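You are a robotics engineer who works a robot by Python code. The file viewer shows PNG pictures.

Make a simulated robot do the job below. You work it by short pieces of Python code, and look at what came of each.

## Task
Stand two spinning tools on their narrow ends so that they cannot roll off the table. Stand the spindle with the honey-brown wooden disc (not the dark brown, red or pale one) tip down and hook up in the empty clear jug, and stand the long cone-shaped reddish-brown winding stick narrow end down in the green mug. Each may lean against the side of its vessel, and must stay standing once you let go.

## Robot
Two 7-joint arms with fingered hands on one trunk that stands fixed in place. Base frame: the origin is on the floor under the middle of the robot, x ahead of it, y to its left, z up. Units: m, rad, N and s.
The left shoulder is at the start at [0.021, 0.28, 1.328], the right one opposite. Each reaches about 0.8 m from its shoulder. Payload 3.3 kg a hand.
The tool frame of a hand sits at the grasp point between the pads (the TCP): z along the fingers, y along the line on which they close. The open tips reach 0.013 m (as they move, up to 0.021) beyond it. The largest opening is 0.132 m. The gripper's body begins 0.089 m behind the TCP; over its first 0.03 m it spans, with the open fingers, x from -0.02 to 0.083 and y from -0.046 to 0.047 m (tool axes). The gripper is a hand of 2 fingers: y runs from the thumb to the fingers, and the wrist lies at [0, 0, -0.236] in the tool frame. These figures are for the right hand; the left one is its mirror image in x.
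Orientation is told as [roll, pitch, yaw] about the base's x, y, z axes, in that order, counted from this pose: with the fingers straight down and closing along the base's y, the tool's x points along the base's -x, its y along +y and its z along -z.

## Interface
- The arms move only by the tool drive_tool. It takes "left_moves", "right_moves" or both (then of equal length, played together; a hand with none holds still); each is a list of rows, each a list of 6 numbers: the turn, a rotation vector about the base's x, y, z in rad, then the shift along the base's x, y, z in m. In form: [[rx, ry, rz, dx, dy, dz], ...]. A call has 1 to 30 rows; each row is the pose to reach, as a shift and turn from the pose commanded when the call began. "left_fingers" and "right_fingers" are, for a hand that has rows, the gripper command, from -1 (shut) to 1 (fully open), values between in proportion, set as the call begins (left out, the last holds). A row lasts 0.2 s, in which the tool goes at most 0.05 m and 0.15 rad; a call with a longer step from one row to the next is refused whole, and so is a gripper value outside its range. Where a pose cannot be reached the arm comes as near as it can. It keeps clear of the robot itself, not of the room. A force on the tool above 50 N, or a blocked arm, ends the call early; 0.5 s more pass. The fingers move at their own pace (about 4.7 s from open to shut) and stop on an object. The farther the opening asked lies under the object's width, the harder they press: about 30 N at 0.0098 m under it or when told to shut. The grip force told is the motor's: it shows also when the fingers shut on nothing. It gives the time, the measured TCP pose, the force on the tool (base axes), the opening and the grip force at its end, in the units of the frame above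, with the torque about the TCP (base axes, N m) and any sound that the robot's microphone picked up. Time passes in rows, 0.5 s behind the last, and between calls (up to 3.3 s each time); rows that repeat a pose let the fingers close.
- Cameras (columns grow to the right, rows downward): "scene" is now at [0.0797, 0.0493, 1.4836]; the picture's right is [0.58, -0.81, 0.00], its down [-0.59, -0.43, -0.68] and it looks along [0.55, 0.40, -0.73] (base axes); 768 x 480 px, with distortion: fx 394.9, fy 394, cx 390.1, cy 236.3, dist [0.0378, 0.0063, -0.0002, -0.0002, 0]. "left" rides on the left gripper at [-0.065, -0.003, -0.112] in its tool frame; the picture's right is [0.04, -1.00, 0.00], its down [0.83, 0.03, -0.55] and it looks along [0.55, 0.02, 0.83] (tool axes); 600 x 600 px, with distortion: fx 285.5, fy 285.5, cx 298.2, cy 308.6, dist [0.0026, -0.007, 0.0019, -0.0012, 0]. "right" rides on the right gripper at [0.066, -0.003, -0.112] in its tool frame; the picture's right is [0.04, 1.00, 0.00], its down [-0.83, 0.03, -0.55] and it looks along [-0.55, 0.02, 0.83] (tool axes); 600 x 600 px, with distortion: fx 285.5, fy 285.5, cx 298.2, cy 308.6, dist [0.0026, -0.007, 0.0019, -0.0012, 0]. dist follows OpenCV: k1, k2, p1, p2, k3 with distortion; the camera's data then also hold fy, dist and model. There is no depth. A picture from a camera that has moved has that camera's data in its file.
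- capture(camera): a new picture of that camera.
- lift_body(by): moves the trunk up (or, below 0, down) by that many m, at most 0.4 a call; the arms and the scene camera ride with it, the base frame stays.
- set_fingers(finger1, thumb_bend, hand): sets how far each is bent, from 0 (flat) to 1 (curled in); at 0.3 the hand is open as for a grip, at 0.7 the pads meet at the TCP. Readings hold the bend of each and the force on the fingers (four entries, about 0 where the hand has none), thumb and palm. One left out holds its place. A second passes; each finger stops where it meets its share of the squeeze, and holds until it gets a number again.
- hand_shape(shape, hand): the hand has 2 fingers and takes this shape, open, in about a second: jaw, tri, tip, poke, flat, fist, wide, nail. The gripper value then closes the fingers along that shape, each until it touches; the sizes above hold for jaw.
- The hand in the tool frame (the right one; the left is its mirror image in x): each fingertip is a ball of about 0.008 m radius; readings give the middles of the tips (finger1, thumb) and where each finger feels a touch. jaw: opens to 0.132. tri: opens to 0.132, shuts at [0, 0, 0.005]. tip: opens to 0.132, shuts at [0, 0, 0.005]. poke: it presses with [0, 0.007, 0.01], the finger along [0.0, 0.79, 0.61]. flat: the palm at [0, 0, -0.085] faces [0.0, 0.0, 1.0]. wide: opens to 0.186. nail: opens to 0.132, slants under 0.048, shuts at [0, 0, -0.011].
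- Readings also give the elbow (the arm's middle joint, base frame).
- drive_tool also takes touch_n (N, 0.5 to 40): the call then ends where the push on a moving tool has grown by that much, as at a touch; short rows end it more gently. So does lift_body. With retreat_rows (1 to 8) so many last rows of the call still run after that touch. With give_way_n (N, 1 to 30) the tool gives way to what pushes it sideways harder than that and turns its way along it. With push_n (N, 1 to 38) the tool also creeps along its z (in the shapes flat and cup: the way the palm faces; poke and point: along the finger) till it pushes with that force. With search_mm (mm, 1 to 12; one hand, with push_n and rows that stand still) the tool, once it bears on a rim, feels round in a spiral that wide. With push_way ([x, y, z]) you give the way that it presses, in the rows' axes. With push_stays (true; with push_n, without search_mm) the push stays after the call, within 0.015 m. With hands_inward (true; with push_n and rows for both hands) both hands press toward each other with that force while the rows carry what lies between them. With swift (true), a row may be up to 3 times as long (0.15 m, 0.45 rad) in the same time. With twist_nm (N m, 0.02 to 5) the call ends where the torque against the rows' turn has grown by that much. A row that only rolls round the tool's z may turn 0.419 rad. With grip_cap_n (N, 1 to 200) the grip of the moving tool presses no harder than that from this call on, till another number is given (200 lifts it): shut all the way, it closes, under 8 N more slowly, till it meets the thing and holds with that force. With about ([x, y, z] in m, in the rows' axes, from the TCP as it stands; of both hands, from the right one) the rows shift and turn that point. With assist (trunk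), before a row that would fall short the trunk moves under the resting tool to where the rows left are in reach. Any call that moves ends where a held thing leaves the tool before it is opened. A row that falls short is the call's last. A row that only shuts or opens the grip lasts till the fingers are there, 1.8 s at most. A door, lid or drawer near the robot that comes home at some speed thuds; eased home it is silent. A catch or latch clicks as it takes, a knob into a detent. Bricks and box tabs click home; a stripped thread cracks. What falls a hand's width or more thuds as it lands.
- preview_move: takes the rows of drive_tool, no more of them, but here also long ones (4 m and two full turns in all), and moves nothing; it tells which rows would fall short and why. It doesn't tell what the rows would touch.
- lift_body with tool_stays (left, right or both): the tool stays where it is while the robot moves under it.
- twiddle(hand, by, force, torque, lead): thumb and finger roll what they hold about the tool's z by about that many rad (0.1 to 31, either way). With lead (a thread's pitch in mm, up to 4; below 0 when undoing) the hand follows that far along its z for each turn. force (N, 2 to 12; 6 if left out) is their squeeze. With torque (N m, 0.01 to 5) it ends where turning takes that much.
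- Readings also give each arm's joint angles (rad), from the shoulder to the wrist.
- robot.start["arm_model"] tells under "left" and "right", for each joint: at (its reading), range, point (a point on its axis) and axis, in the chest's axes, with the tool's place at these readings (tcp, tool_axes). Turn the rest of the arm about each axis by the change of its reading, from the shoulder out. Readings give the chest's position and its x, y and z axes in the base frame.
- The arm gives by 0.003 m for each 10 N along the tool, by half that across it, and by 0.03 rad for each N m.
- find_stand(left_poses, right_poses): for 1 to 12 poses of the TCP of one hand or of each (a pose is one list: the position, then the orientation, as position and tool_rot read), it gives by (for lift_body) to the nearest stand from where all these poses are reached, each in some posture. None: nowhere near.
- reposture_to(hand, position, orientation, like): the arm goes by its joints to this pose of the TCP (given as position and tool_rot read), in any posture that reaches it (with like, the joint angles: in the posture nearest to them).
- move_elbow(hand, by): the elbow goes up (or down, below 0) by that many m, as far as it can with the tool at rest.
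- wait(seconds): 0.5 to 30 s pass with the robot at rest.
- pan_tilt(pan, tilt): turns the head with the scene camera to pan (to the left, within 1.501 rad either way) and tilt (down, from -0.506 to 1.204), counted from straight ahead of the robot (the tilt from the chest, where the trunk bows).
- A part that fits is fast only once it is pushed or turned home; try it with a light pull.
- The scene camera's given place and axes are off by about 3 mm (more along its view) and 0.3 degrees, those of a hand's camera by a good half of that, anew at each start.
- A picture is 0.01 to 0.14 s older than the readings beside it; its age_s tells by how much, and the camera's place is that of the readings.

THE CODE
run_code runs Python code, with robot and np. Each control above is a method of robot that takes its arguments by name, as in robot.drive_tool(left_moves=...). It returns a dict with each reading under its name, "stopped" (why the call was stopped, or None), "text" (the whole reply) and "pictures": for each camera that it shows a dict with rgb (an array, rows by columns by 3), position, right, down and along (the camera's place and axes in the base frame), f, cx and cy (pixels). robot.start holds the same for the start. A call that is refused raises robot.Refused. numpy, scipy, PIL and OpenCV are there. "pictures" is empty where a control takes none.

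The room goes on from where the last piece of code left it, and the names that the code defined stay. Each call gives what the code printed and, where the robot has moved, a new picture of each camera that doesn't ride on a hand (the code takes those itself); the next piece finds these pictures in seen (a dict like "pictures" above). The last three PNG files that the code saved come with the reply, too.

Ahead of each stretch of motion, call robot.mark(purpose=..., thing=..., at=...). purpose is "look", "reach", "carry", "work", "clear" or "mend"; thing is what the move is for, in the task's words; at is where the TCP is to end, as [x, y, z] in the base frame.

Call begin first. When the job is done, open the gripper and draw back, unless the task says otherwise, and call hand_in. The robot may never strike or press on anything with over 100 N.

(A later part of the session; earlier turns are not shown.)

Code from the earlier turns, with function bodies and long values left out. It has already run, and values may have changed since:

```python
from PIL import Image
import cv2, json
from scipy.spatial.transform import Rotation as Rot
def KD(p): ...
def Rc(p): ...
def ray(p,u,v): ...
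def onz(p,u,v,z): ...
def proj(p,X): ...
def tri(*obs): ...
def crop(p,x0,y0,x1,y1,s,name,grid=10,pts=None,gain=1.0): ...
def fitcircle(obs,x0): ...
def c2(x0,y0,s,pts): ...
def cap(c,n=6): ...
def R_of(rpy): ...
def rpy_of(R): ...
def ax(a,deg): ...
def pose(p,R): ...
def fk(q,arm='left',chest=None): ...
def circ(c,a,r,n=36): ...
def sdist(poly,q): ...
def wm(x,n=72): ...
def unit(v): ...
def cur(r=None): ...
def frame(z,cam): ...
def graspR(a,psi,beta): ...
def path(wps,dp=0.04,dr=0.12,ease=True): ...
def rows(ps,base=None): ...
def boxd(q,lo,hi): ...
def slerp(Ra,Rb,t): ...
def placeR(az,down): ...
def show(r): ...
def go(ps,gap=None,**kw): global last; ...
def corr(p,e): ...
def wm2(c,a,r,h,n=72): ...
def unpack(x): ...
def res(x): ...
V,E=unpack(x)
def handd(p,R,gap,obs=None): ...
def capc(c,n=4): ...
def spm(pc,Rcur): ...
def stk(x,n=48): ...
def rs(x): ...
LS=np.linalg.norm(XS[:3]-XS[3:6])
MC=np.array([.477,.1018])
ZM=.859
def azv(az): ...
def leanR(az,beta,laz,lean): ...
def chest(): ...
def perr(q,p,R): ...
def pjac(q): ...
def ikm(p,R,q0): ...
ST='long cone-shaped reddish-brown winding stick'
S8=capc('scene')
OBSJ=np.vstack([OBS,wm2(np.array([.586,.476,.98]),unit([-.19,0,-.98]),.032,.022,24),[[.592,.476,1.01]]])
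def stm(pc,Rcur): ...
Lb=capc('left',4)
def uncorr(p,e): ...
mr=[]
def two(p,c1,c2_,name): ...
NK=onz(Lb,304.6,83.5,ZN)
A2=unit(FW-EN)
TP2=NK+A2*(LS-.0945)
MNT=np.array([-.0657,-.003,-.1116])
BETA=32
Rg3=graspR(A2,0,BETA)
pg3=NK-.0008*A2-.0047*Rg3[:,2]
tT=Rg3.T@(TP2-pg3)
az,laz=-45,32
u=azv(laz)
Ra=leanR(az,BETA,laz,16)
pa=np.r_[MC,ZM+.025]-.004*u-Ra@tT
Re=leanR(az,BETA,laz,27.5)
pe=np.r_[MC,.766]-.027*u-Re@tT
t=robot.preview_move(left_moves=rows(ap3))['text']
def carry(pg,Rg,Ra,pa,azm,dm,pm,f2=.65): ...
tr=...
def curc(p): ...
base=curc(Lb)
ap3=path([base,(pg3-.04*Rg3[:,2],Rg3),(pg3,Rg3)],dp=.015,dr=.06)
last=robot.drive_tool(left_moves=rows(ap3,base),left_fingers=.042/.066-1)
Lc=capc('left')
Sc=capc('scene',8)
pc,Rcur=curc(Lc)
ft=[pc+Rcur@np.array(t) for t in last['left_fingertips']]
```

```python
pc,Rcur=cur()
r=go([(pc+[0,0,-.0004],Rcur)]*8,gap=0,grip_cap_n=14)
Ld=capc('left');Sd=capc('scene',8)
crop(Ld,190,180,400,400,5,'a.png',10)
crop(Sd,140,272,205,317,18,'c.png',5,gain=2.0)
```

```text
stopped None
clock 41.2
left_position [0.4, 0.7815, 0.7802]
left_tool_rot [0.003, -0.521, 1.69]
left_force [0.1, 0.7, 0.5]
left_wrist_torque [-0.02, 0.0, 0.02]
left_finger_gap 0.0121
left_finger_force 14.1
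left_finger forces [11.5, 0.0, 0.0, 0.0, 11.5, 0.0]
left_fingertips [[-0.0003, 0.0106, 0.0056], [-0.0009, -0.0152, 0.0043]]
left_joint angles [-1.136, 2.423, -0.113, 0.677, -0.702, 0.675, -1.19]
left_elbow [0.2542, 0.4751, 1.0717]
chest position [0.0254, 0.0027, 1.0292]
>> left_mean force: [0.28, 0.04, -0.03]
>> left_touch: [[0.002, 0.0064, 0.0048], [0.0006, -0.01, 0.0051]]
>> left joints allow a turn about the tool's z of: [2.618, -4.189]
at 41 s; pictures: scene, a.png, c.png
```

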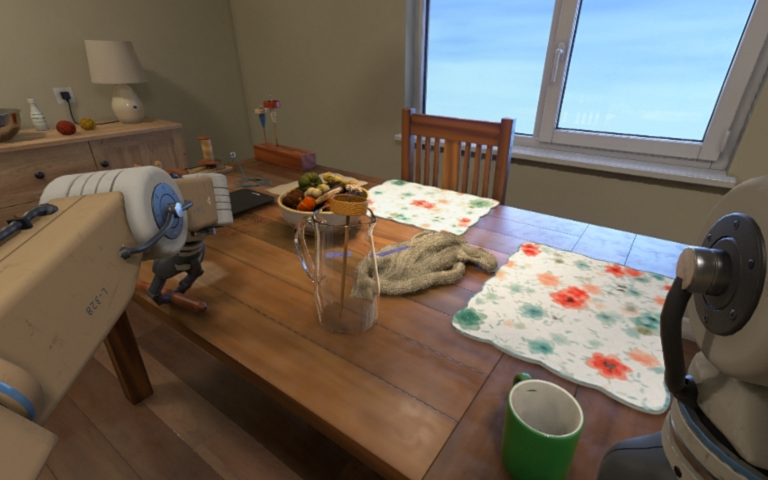

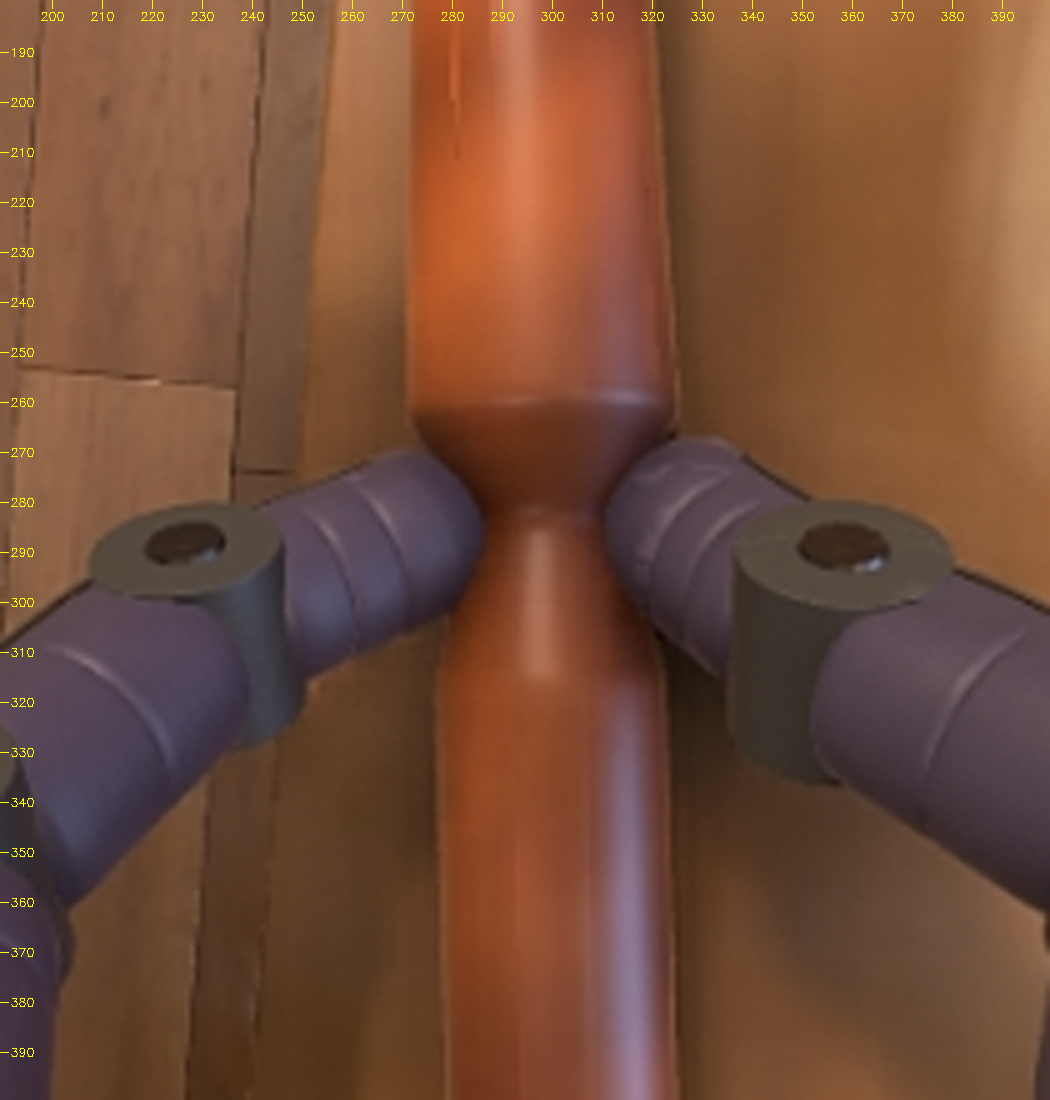

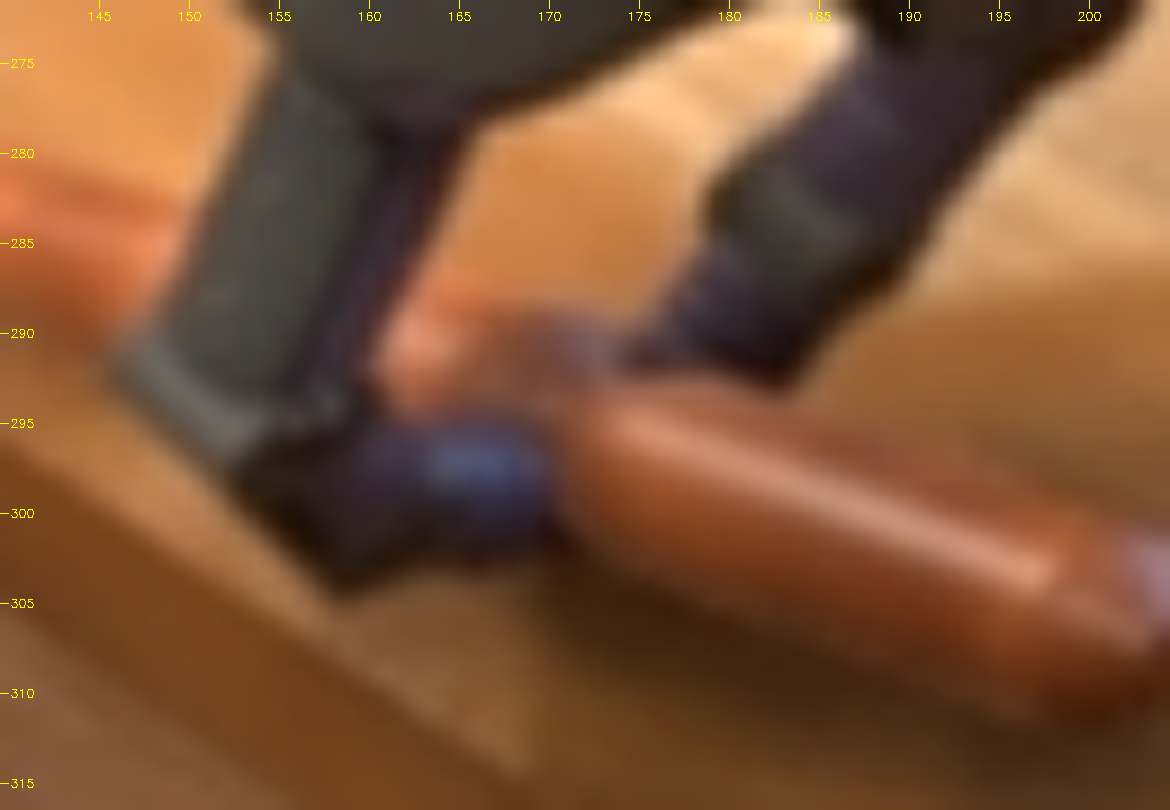

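```python
pg3,Rg3=curc(Ld)
nT=np.array([-.001,-.002,.0055]);aT=Rg3.T@A2;tT=nT+aT*(LS-.0945);eT=nT-aT*.0945;print(aT,tT)
Re=leanR(az,BETA,laz,27.5);pe=np.r_[MC,.768]-.027*u-Re@tT
robot.mark(purpose='carry',thing=ST,at=[float(v) for v in pe])
pc,Rcur=cur()
r=go([(pc+np.array([.08,-.25,1])*h,Rcur) for h in [.003,.008,.014,.02]])
Le=capc('left');Se=capc('scene',8);Le2=capc('left',2)
crop(Le,190,180,400,400,3,'a.png',10);crop(Le2,190,180,400,400,5,'b.png',10)
crop(Se,115,255,215,325,11,'c.png',5,gain=1.5)
```

```text
[-0.8472  0.0035  0.5313] [-0.1214 -0.0015  0.081 ]
stopped None
clock 42.5
left_position [0.4033, 0.7757, 0.7994]
left_tool_rot [0.003, -0.521, 1.69]
left_force [-0.4, 0.3, 0.4]
left_wrist_torque [0.01, -0.01, 0.04]
left_finger_gap 0.0121
left_finger_force 14.6
left_finger forces [11.5, 0.0, 0.0, 0.0, 11.7, 0.0]
left_fingertips [[-0.0003, 0.0106, 0.0056], [-0.0009, -0.0152, 0.0043]]
left_joint angles [-1.07, 2.442, -0.138, 0.714, -0.735, 0.684, -1.211]
left_elbow [0.2544, 0.4708, 1.0877]
chest position [0.0253, 0.0027, 1.0292]
>> left_touch: [[0.001, 0.006, 0.0054], [0.0008, -0.0096, 0.0045]]
>> left joints allow a turn about the tool's z of: [2.269, -4.363]
at 42 s; pictures: scene, a.png, b.png, c.png
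```

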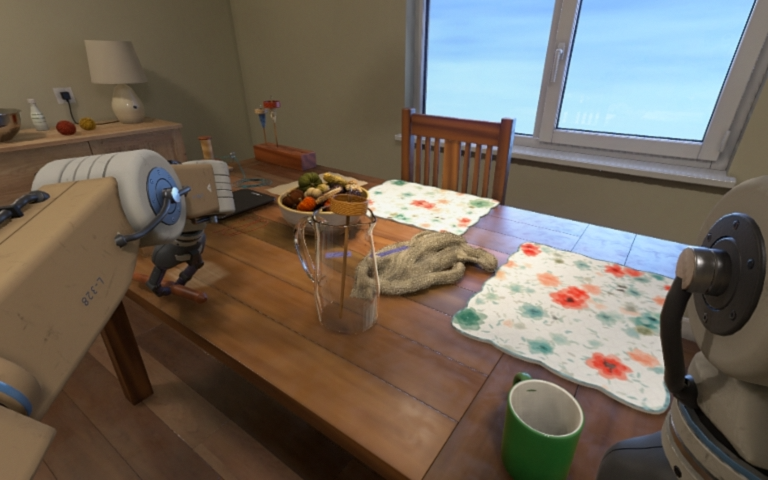

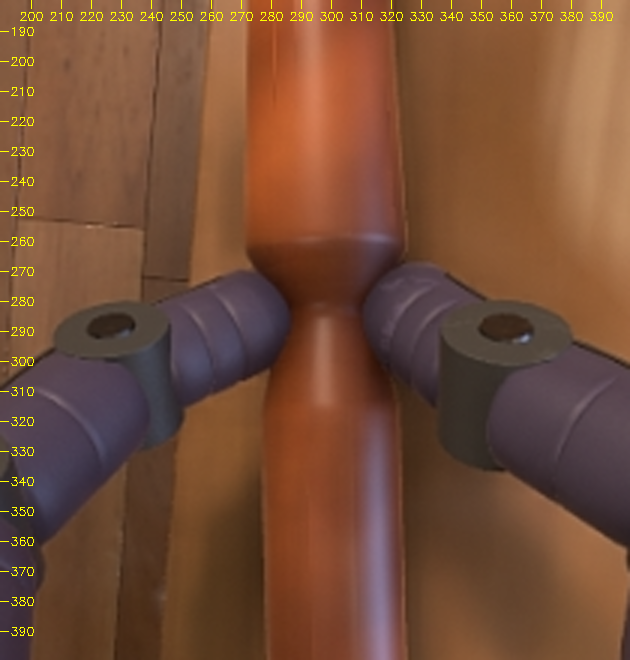

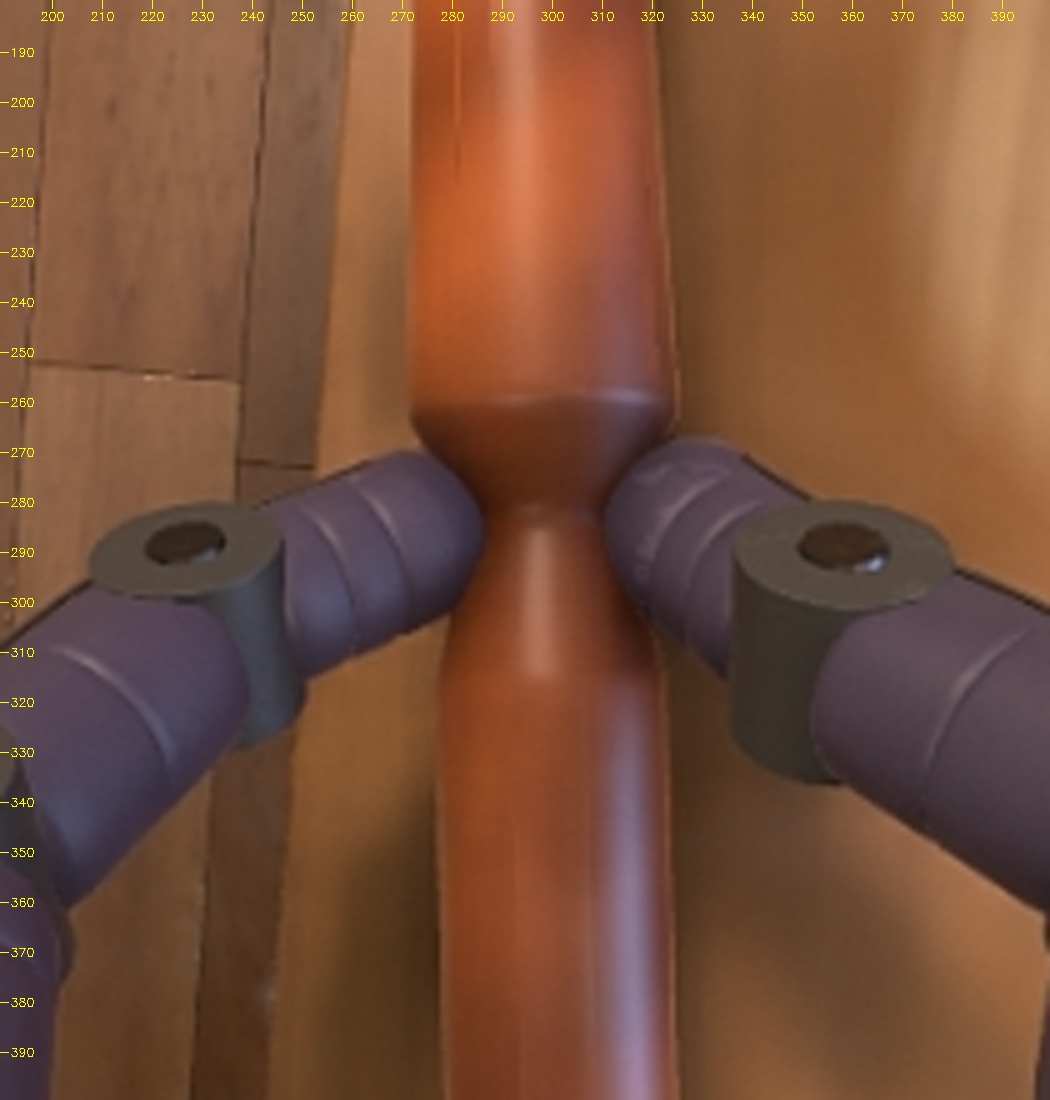

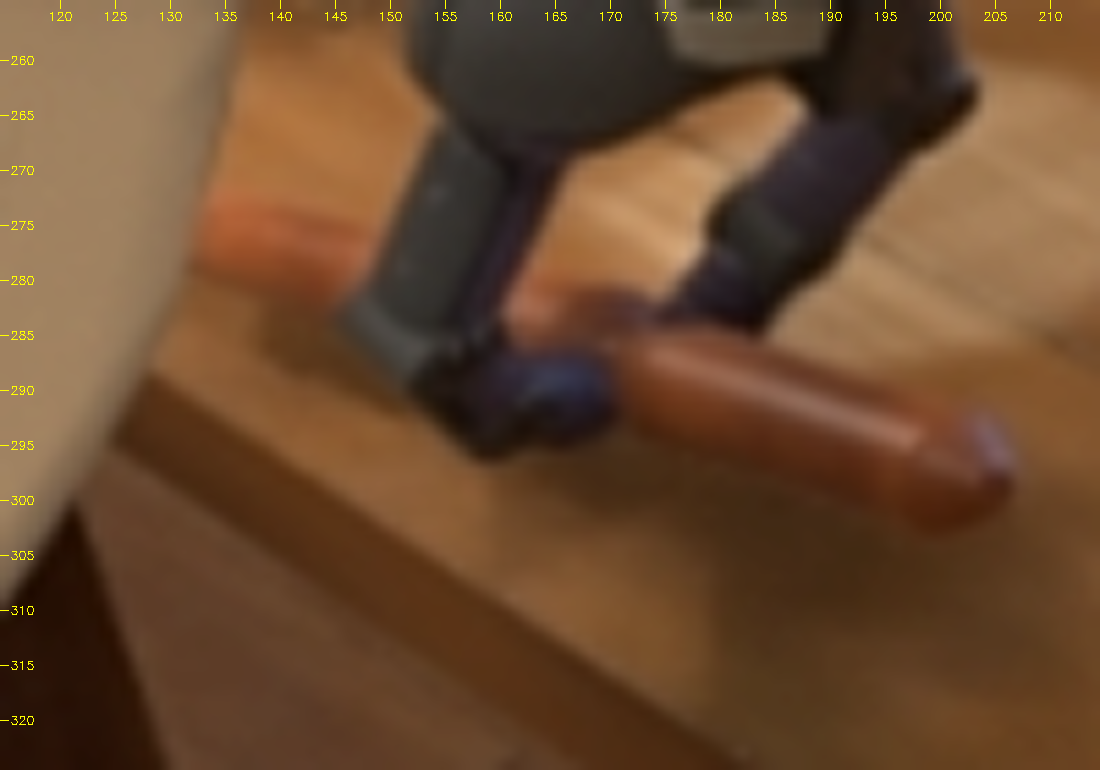

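```python
base=curc(Le)
Ra=leanR(az,BETA,laz,16);pa=np.r_[MC,ZM+.025]-.004*u-Ra@tT
Rm=placeR(-45,48)
wps=[base,(base[0]+[.003,-.022,.04],slerp(base[1],Rm,.13)),(np.array([.402,.56,.955]),Rm),(np.array([.435,.31,1.02]),slerp(Rm,Ra,.65)),(pa,Ra)]
tr=path(wps,dp=.038,dr=.10)
print(len(tr),np.min([handd(*x,.1,OBSJ) for x in tr],0),np.round([(p+R@tT)[2] for p,R in tr],3))
t=robot.preview_move(left_moves=rows(tr[:29]+[(pe,Re)],base))['text'];print(t)
assert t.startswith('every') and len(tr)<=30 and np.min([handd(*x,.1,OBSJ) for x in tr])>.03
last=robot.drive_tool(left_moves=rows(tr,base));show(last);print(pa,rpy_of(Ra))
L11=capc('left');S11=capc('scene');R11=capc('right')
pc,Rcur=curc(L11);print('tip',pc+Rcur@tT)
MT=np.vstack(stk(np.r_[eT,tT,.0107,.078,.0945,.105,.0043,.0108,.011,.0072,.0128,.0066],12))
crop(L11,100,0,500,500,2,'a.png',20,pts=proj(L11,pc+MT@Rcur.T))
crop(S11,470,100,680,480,3,'b.png',20,gain=1.2,pts=proj(S11,stm(pc,Rcur)))
crop(R11,300,330,470,560,4,'c.png',20,gain=1.2,pts=proj(R11,stm(pc,Rcur)))
```

```text
29 [0.04  0.135 0.137] [0.793 0.8   0.808 0.813 0.814 0.814 0.813 0.811 0.808 0.806 0.804 0.802 0.802 0.804 0.809 0.818 0.828 0.838 0.848 0.858 0.866 0.873 0.879 0.883
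 0.884 0.885 0.885 0.884 0.884]
every row is in reach
left fingertips at the last pose, as now bent (base frame): [[0.502, 0.115, 0.9], [0.518, 0.133, 0.889]]
stopped None
clock 49.3
left_position [0.504, 0.1236, 1.026]
left_tool_rot [0.454, 0.899, 2.729]
left_force [-0.7, 0.3, 0.0]
left_wrist_torque [0.02, 0.02, -0.01]
left_finger_gap 0.0114
left_finger_force 13.7
left_finger forces [12.5, 0.1, 0.0, 0.0, 12.5, 0.0]
left_fingertips [[-0.0003, 0.0106, 0.0056], [0.0001, -0.0145, 0.0036]]
left_joint angles [-0.55, 2.396, 0.906, 1.89, -0.342, 0.323, 0.857]
left_elbow [0.1936, 0.4602, 1.1979]
chest position [0.0258, 0.0008, 1.0274]
>> left_touch: [[0.0008, 0.0074, 0.0068], [0.0007, -0.0099, 0.0057]]
>> left joints allow a turn about the tool's z of: [3.84, -2.269]
[0.5036 0.1231 1.0249] [0.4458 0.8984 2.7228]
tip [0.474  0.0998 0.8839]
at 49 s; pictures: scene, a.png, b.png, c.png
```

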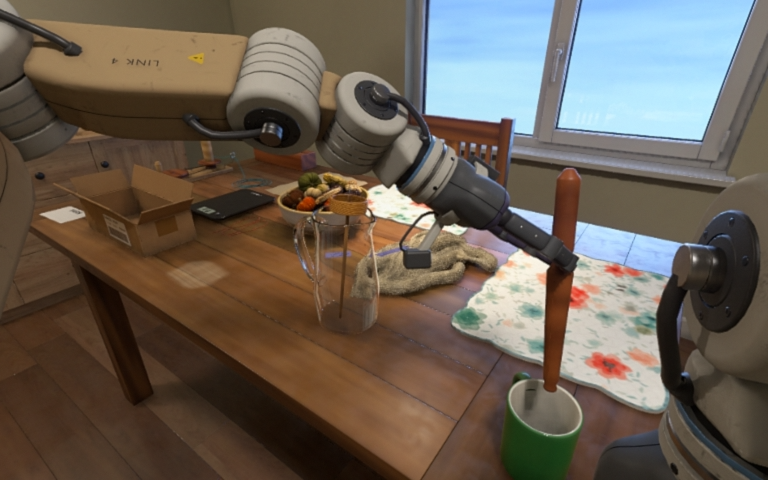

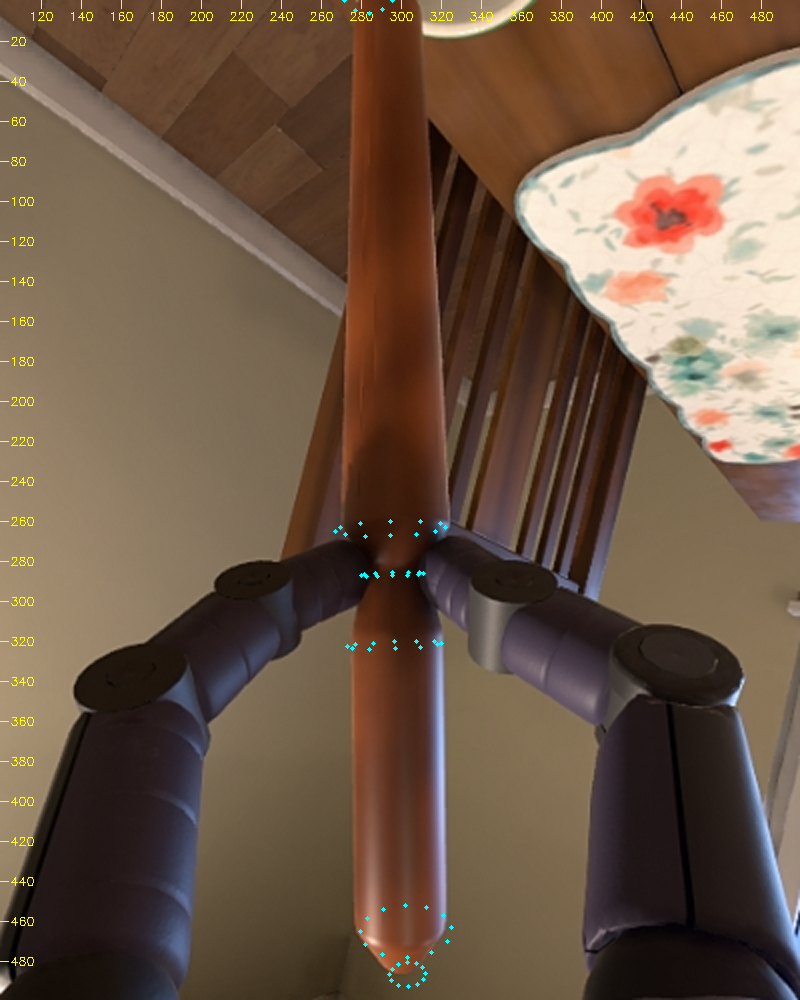

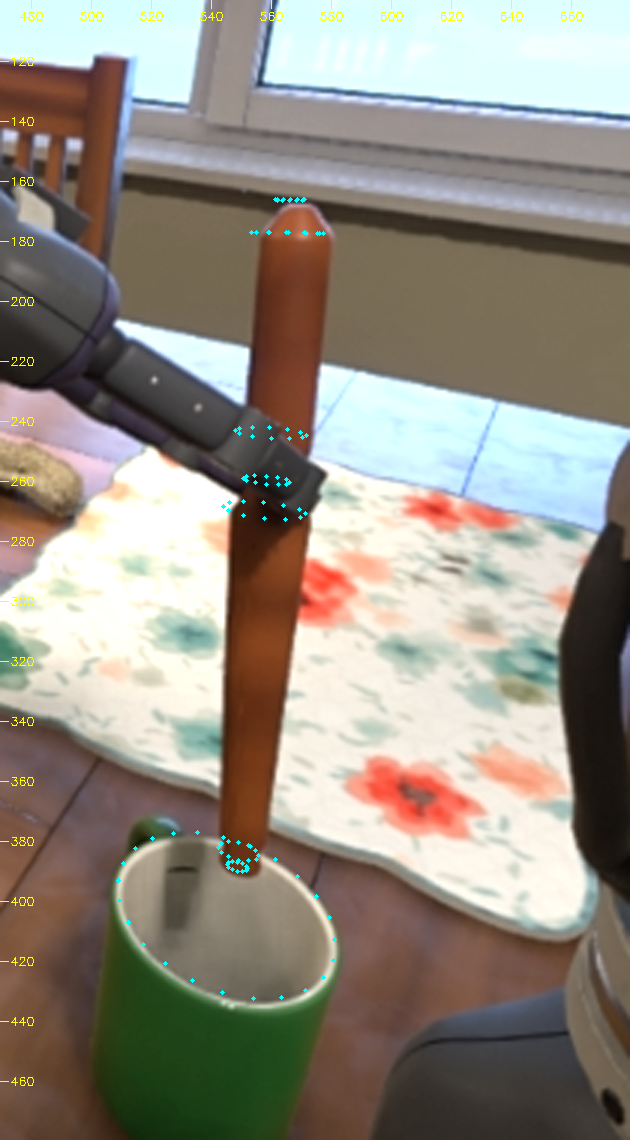

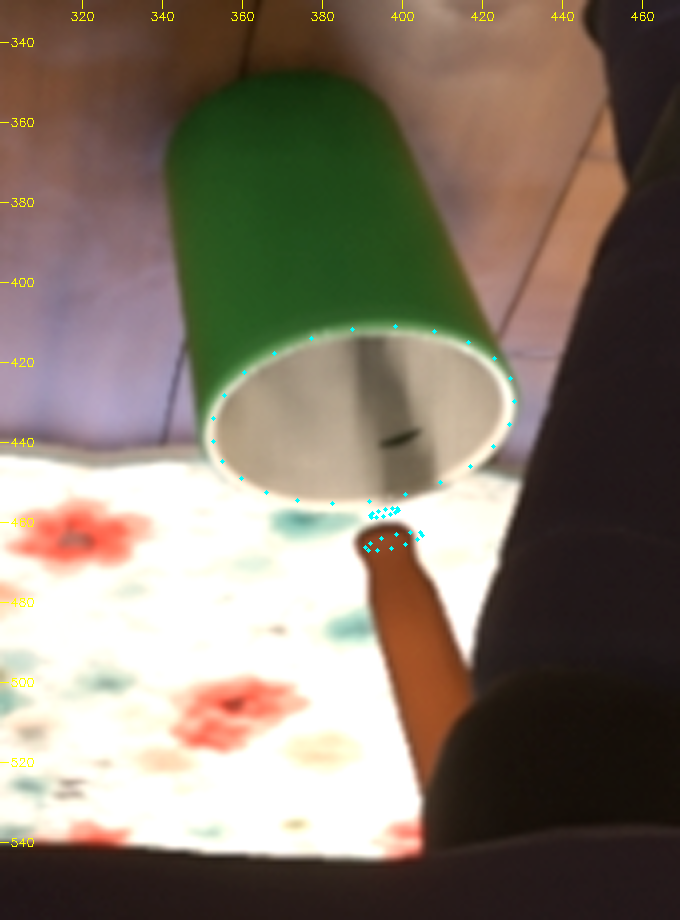

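```python
base=curc(L11)
d_=base[1].T@np.array([.001,-.002,.001]);tT2=tT+d_
Re=leanR(az,BETA,laz,27);pe=np.r_[MC,.778]-.025*u-Re@tT2
dn=path([base,(pe,Re)],dp=.025)
last=robot.drive_tool(left_moves=rows(dn,base));show(last)
if last['stopped'] is None:
    pc,Rcur=cur()
    r=go([(pc+np.array([0,0,-.010])*k/5,Rcur) for k in range(1,6)],touch_n=1.2)
L12=capc('left',1);S12=capc('scene',2);R12=capc('right',1)
pc,Rcur=curc(L12);print('tip',pc+Rcur@tT2)
crop(L12,100,0,500,500,2,'a.png',20)
crop(S12,470,230,640,480,4,'b.png',20,gain=1.2)
crop(R12,300,330,480,560,4,'c.png',20,gain=1.2)
```

```text
stopped None
clock 51.2
left_position [0.5059, 0.1269, 0.9089]
left_tool_rot [0.668, 0.777, 2.89]
left_force [-0.7, -0.1, -0.6]
left_wrist_torque [-0.02, -0.02, 0.06]
left_finger_gap 0.0114
left_finger_force 13.5
left_finger forces [12.4, 0.0, 0.1, 0.0, 12.5, 0.1]
left_fingertips [[0.0002, 0.0125, 0.0053], [0.0001, -0.0145, 0.0036]]
left_joint angles [-0.836, 2.353, 0.824, 1.897, -0.162, 0.246, 0.785]
left_elbow [0.2315, 0.4738, 1.1424]
chest position [0.0259, 0.0008, 1.0274]
>> left_touch: [[0.0011, 0.0073, 0.0058], [0.0006, -0.0093, 0.0052]]
>> left joints allow a turn about the tool's z of: [3.84, -2.269]
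stopped stopped in row 5 (left hand): the force on the tool changed by as much as was asked; the commanded pose now lies on the row's line, as far along as the tool got
clock 52.7
left_position [0.5071, 0.1279, 0.9026]
left_tool_rot [0.668, 0.777, 2.89]
left_force [1.0, 0.4, 0.3]
left_wrist_torque [-0.02, 0.0, 0.01]
left_finger_gap 0.0113
left_finger_force 13.8
left_finger forces [12.7, 0.0, 0.1, 0.1, 12.6, 0.0]
left_fingertips [[0.0002, 0.0125, 0.0053], [0.0001, -0.0145, 0.0036]]
left_joint angles [-0.85, 2.353, 0.817, 1.899, -0.152, 0.237, 0.775]
left_elbow [0.2316, 0.4725, 1.1394]
chest position [0.0258, 0.0008, 1.0274]
>> left_touch: [[-0.0001, 0.0074, 0.0064], [0.0009, -0.0083, 0.0045]]
>> left joints allow a turn about the tool's z of: [3.84, -2.269]
>> stopped in row 5 (left hand): the force on the tool changed by as much as was asked; the commanded pose now lies on the row's line, as far along as the tool got
tip [0.456  0.0884 0.7719]
at 53 s; pictures: scene, a.png, b.png, c.png
```

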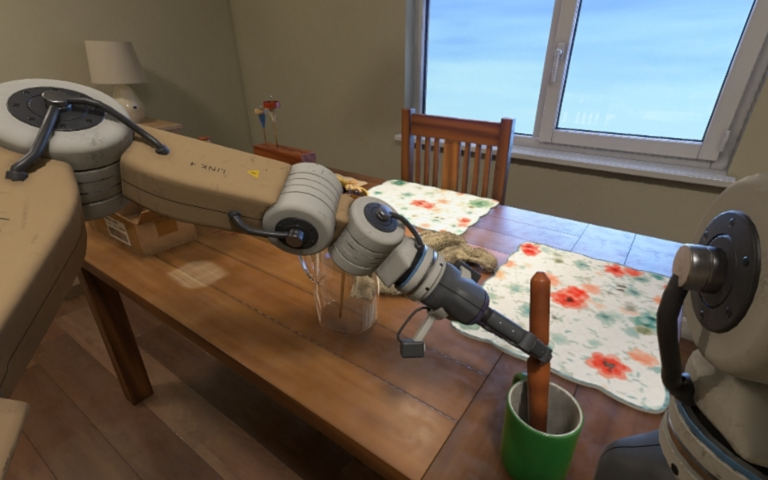

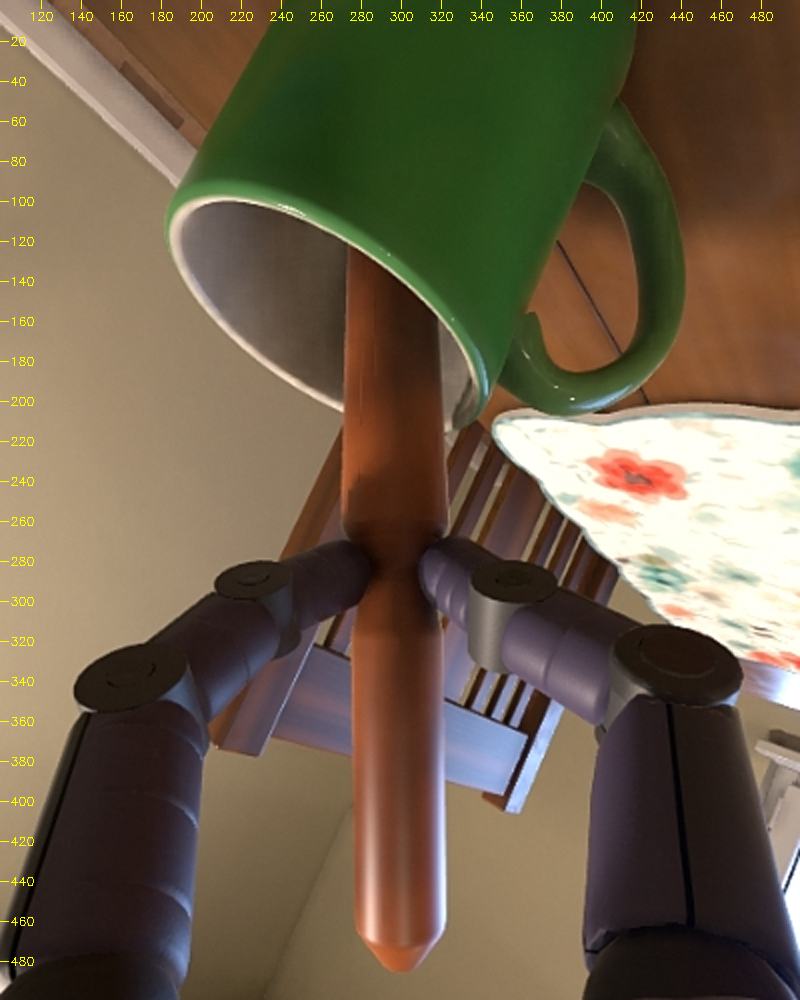

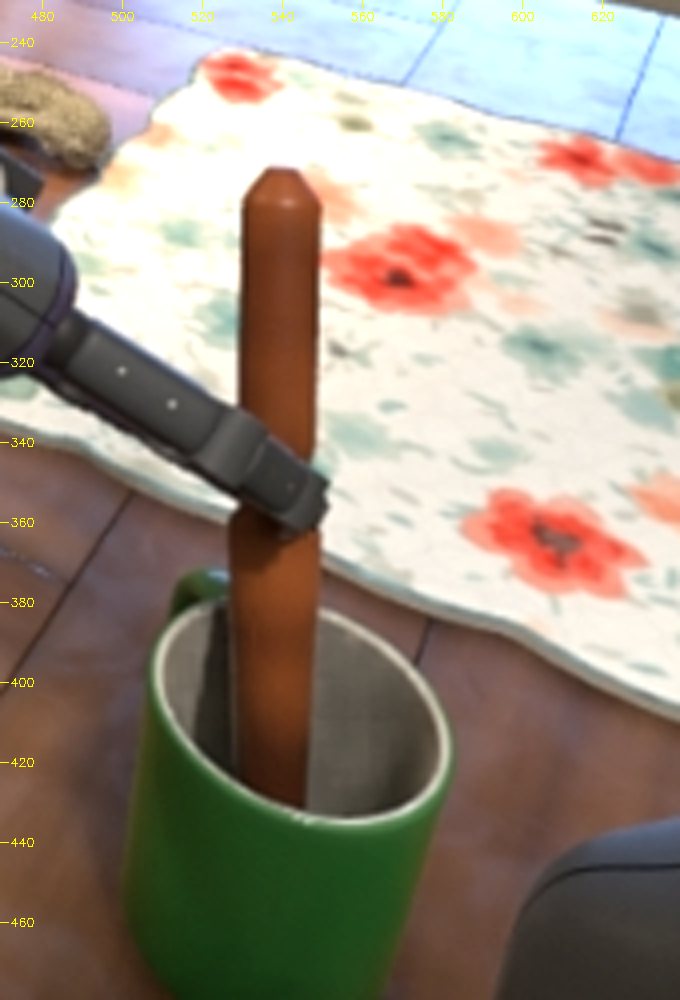

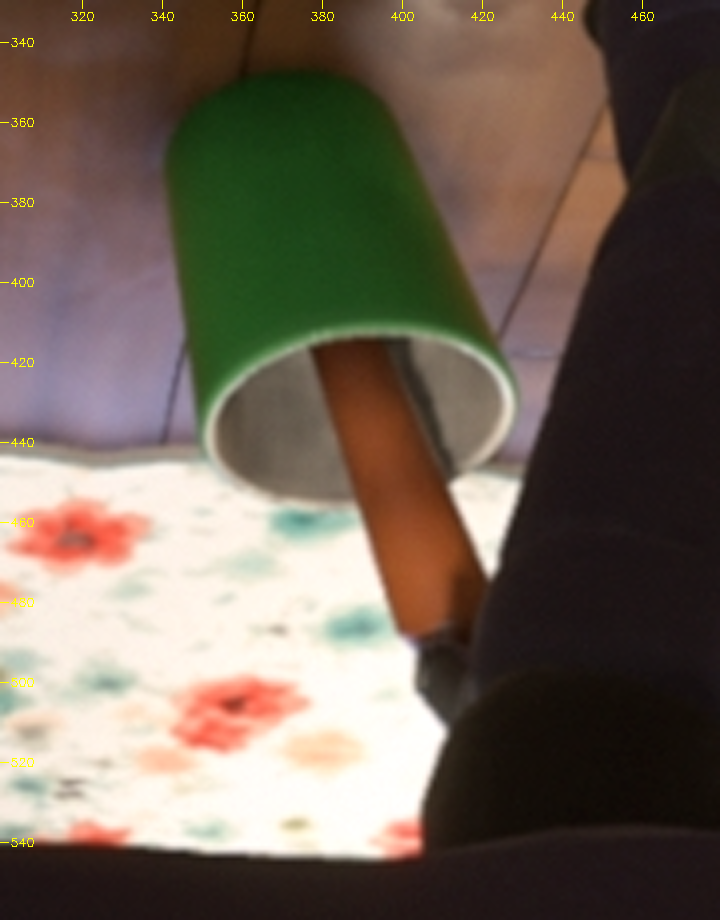

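```python
pc,Rcur=cur();pback=pc-.10*Rcur[:,2]+np.array([-.03,0,.03])
robot.mark(purpose='clear',thing=ST,at=[float(v) for v in pback])
r=go([(pc,Rcur)],gap=.062)
L13=capc('left',2);S13=capc('scene',2);R13=capc('right',2)
crop(L13,100,0,500,500,2,'a.png',20)
crop(S13,470,230,640,480,4,'b.png',20,gain=1.2)
crop(R13,300,330,480,560,4,'c.png',20,gain=1.2)
pc,Rcur=cur()
bk=path([(pc,Rcur),(pc-.04*Rcur[:,2],Rcur),(pback,Rcur)],dp=.035)
print(pback,pback-.236*Rcur[:,2],robot.preview_move(left_moves=rows(bk))['text'],np.min([handd(*x,.1,OBSJ) for x in bk],0))
```

```text
stopped None
clock 53.8
left_position [0.507, 0.1278, 0.9023]
left_tool_rot [0.668, 0.777, 2.89]
left_force [-1.3, -0.3, 0.6]
left_wrist_torque [0.0, 0.0, 0.01]
left_finger_gap 0.0614
left_finger_force 0.0
left_finger forces [0.0, 0.0, 0.1, 0.1, 0.0, 0.0]
left_fingertips [[0.0001, 0.038, 0.0048], [-0.0002, -0.0401, 0.0045]]
left_joint angles [-0.85, 2.353, 0.817, 1.899, -0.152, 0.237, 0.775]
left_elbow [0.2316, 0.4725, 1.1394]
chest position [0.0258, 0.0008, 1.0274]
>> left_mean force: [0.27, 0.1, 0.54]
>> left joints allow a turn about the tool's z of: [3.84, -2.269]
[0.4392 0.2016 0.9886] [0.3498 0.3755 1.1207] every row is in reach
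left fingertips at the last pose, as now bent (base frame): [[0.417, 0.173, 1.003], [0.465, 0.224, 0.968]] [0.141 0.152 0.152]
at 54 s; pictures: scene, a.png, b.png, c.png
```

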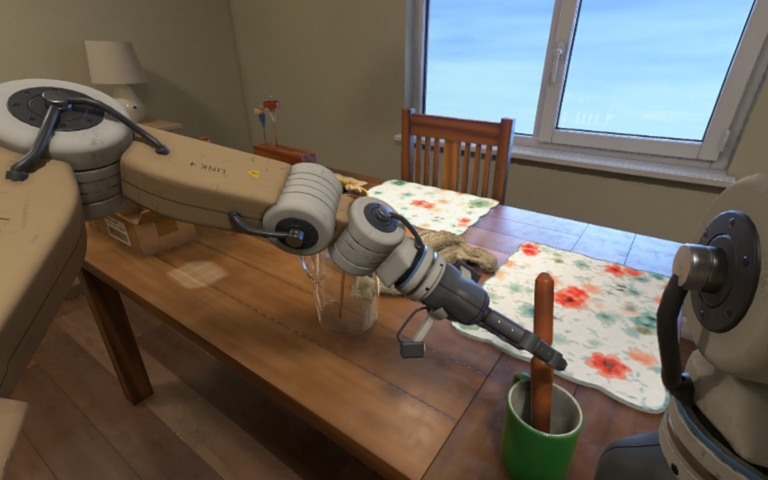

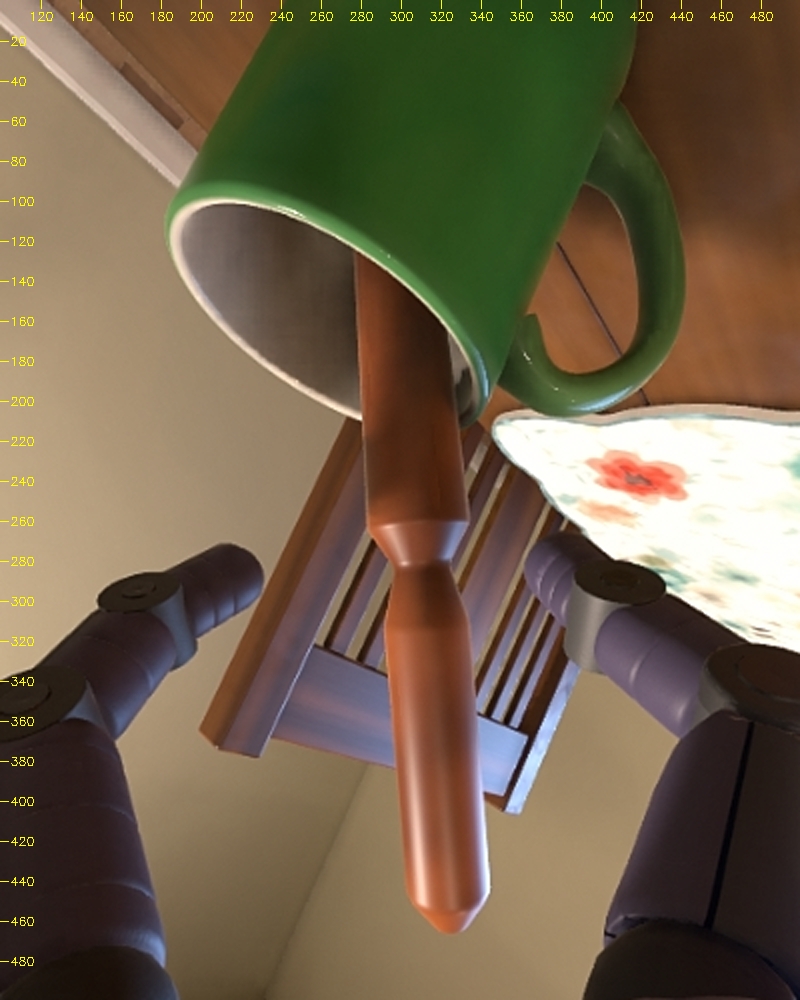

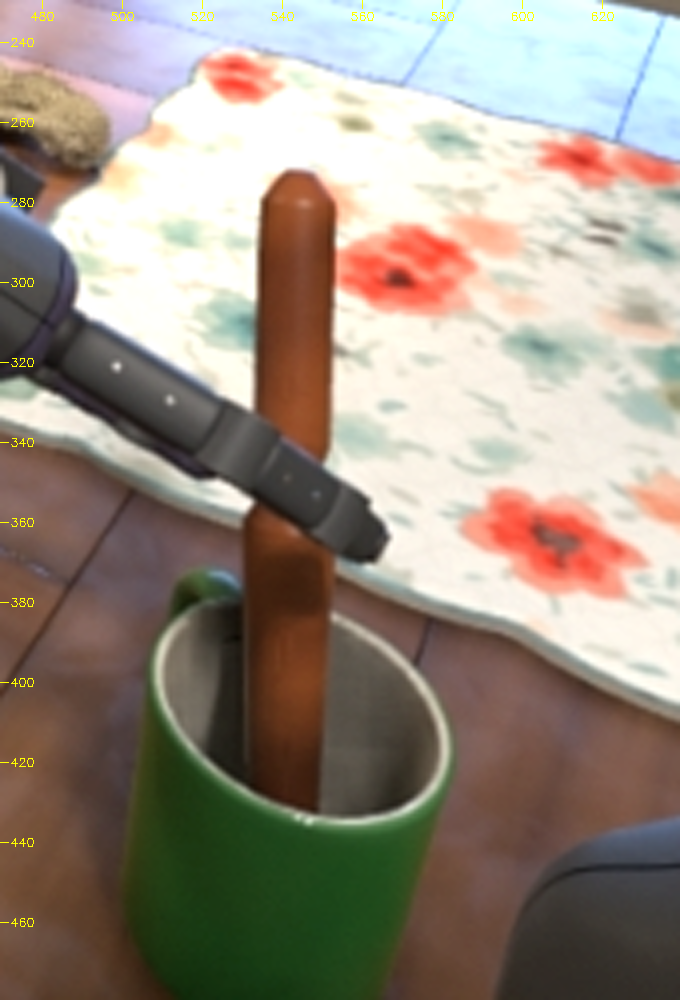

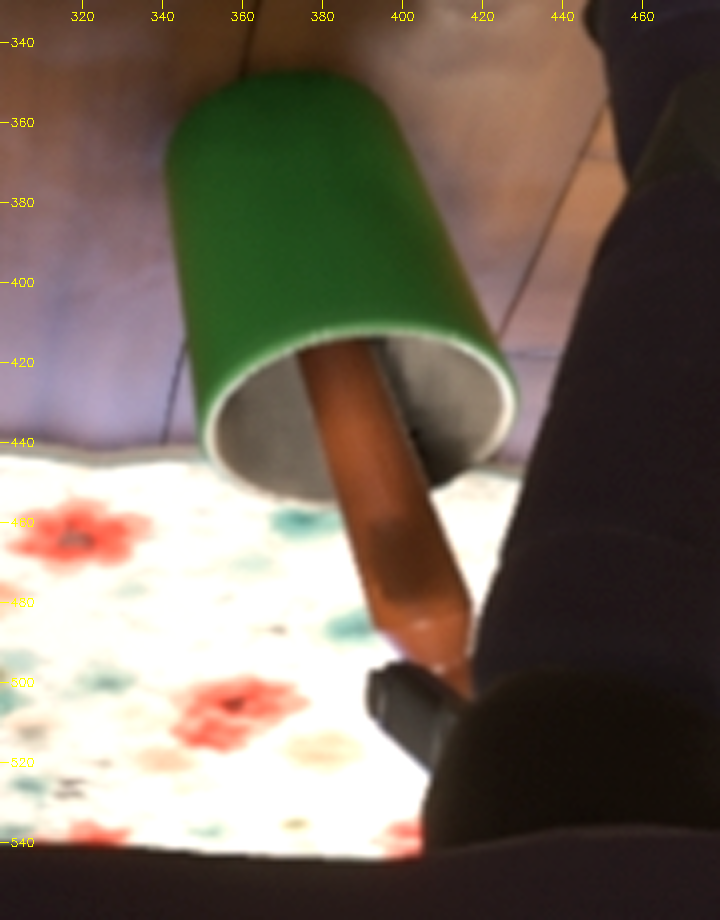

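```python
r=go(bk,gap=.10)
S14=capc('scene',4);L14=capc('left',2);R14=capc('right',2)
crop(S14,250,130,680,480,3,'b.png',20,gain=1.2)
crop(L14,0,0,600,600,1,'a.png',50)
```

```text
stopped None
clock 55.4
left_position [0.4386, 0.2018, 0.9891]
left_tool_rot [0.668, 0.777, 2.891]
left_force [0.2, 0.2, 0.0]
left_wrist_torque [0.0, -0.02, 0.02]
left_finger_gap 0.0971
left_finger_force 0.1
left_finger forces [0.0, 0.0, 0.0, 0.1, 0.0, 0.0]
left_fingertips [[0.0, 0.057, 0.0063], [-0.0008, -0.0577, 0.0048]]
left_joint angles [-0.408, 2.044, 0.756, 2.077, -0.426, 0.473, 0.801]
left_elbow [0.1321, 0.5299, 1.1477]
chest position [0.0253, 0.0012, 1.0274]
>> left joints allow a turn about the tool's z of: [3.84, -2.269]
at 55 s; pictures: scene, b.png, a.png
```

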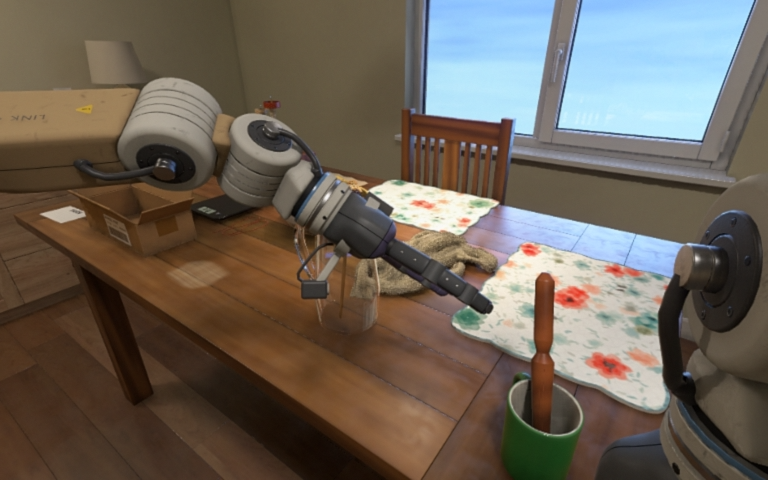

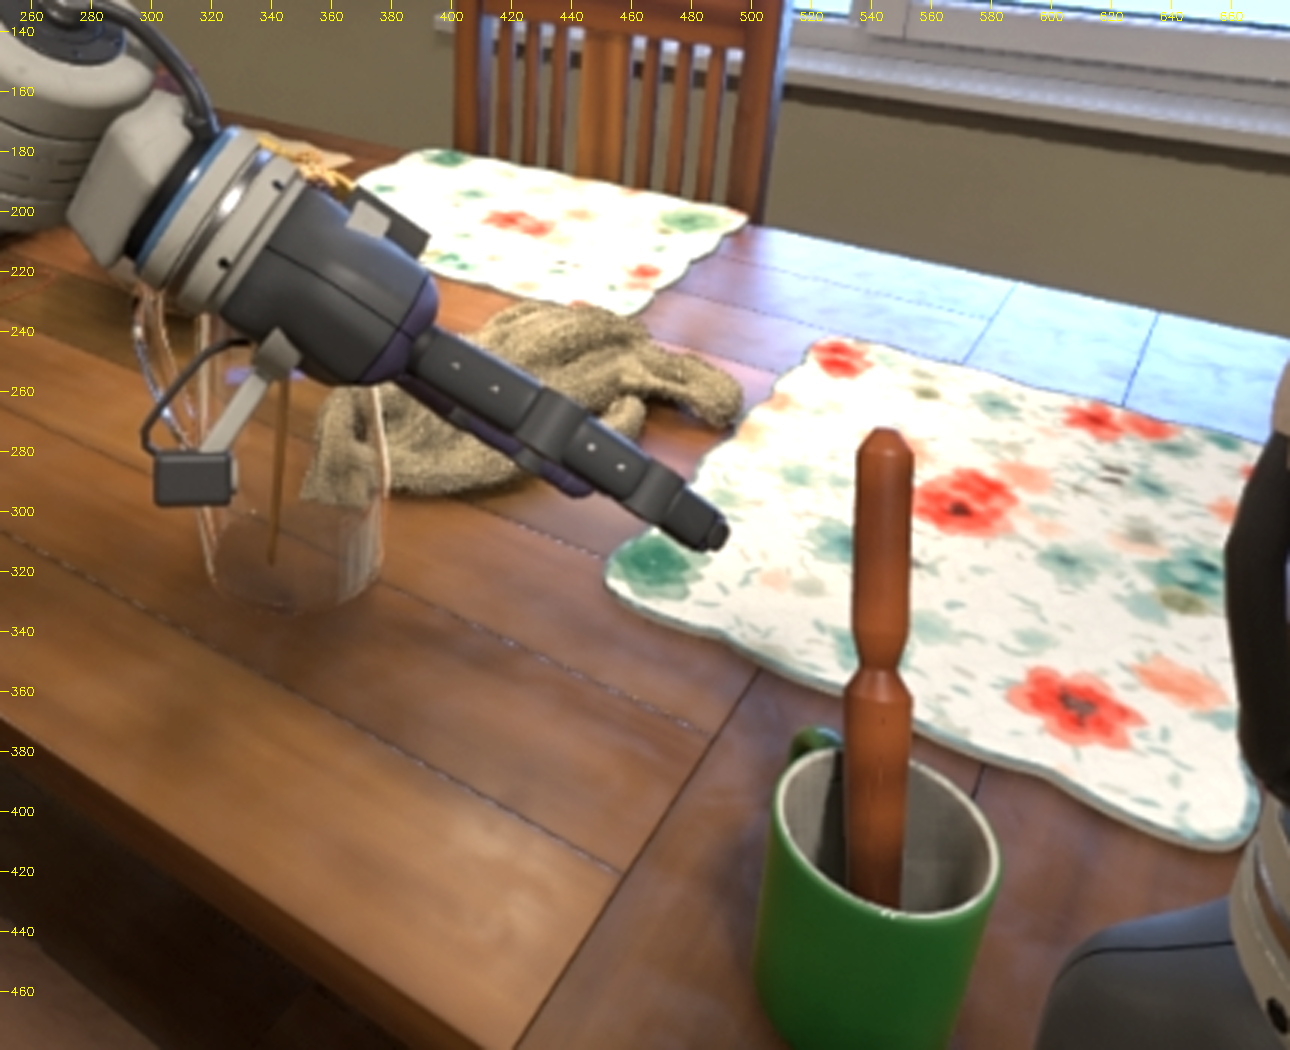

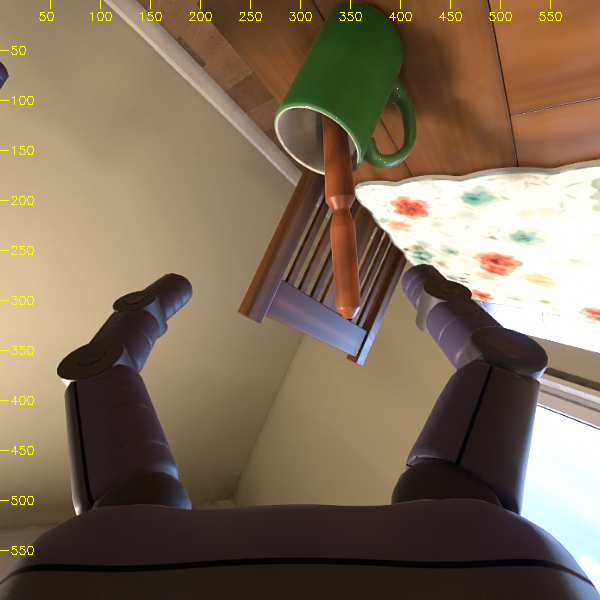

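```python
S15=capc('scene',4);L15=capc('left',2)
def strip(ps,box,s):
    x0,y0,x1,y1=box;return cv2.resize(np.hstack([p['rgb'][y0:y1,x0:x1] for p in ps]),None,fx=s,fy=s,interpolation=cv2.INTER_CUBIC)
Image.fromarray(strip([S8,S11,S15],(290,185,390,340),4)).save('a.png')
Image.fromarray(strip([S13,S14,S15],(495,260,595,480),3)).save('b.png')
print('top of stick',tri((S15,544.5,274),(L15,349,318)))
```

```text
top of stick (array([0.5602, 0.1437, 0.9727]), [0.0025, 0.0025])
at 55 s; pictures: a.png, b.png
```

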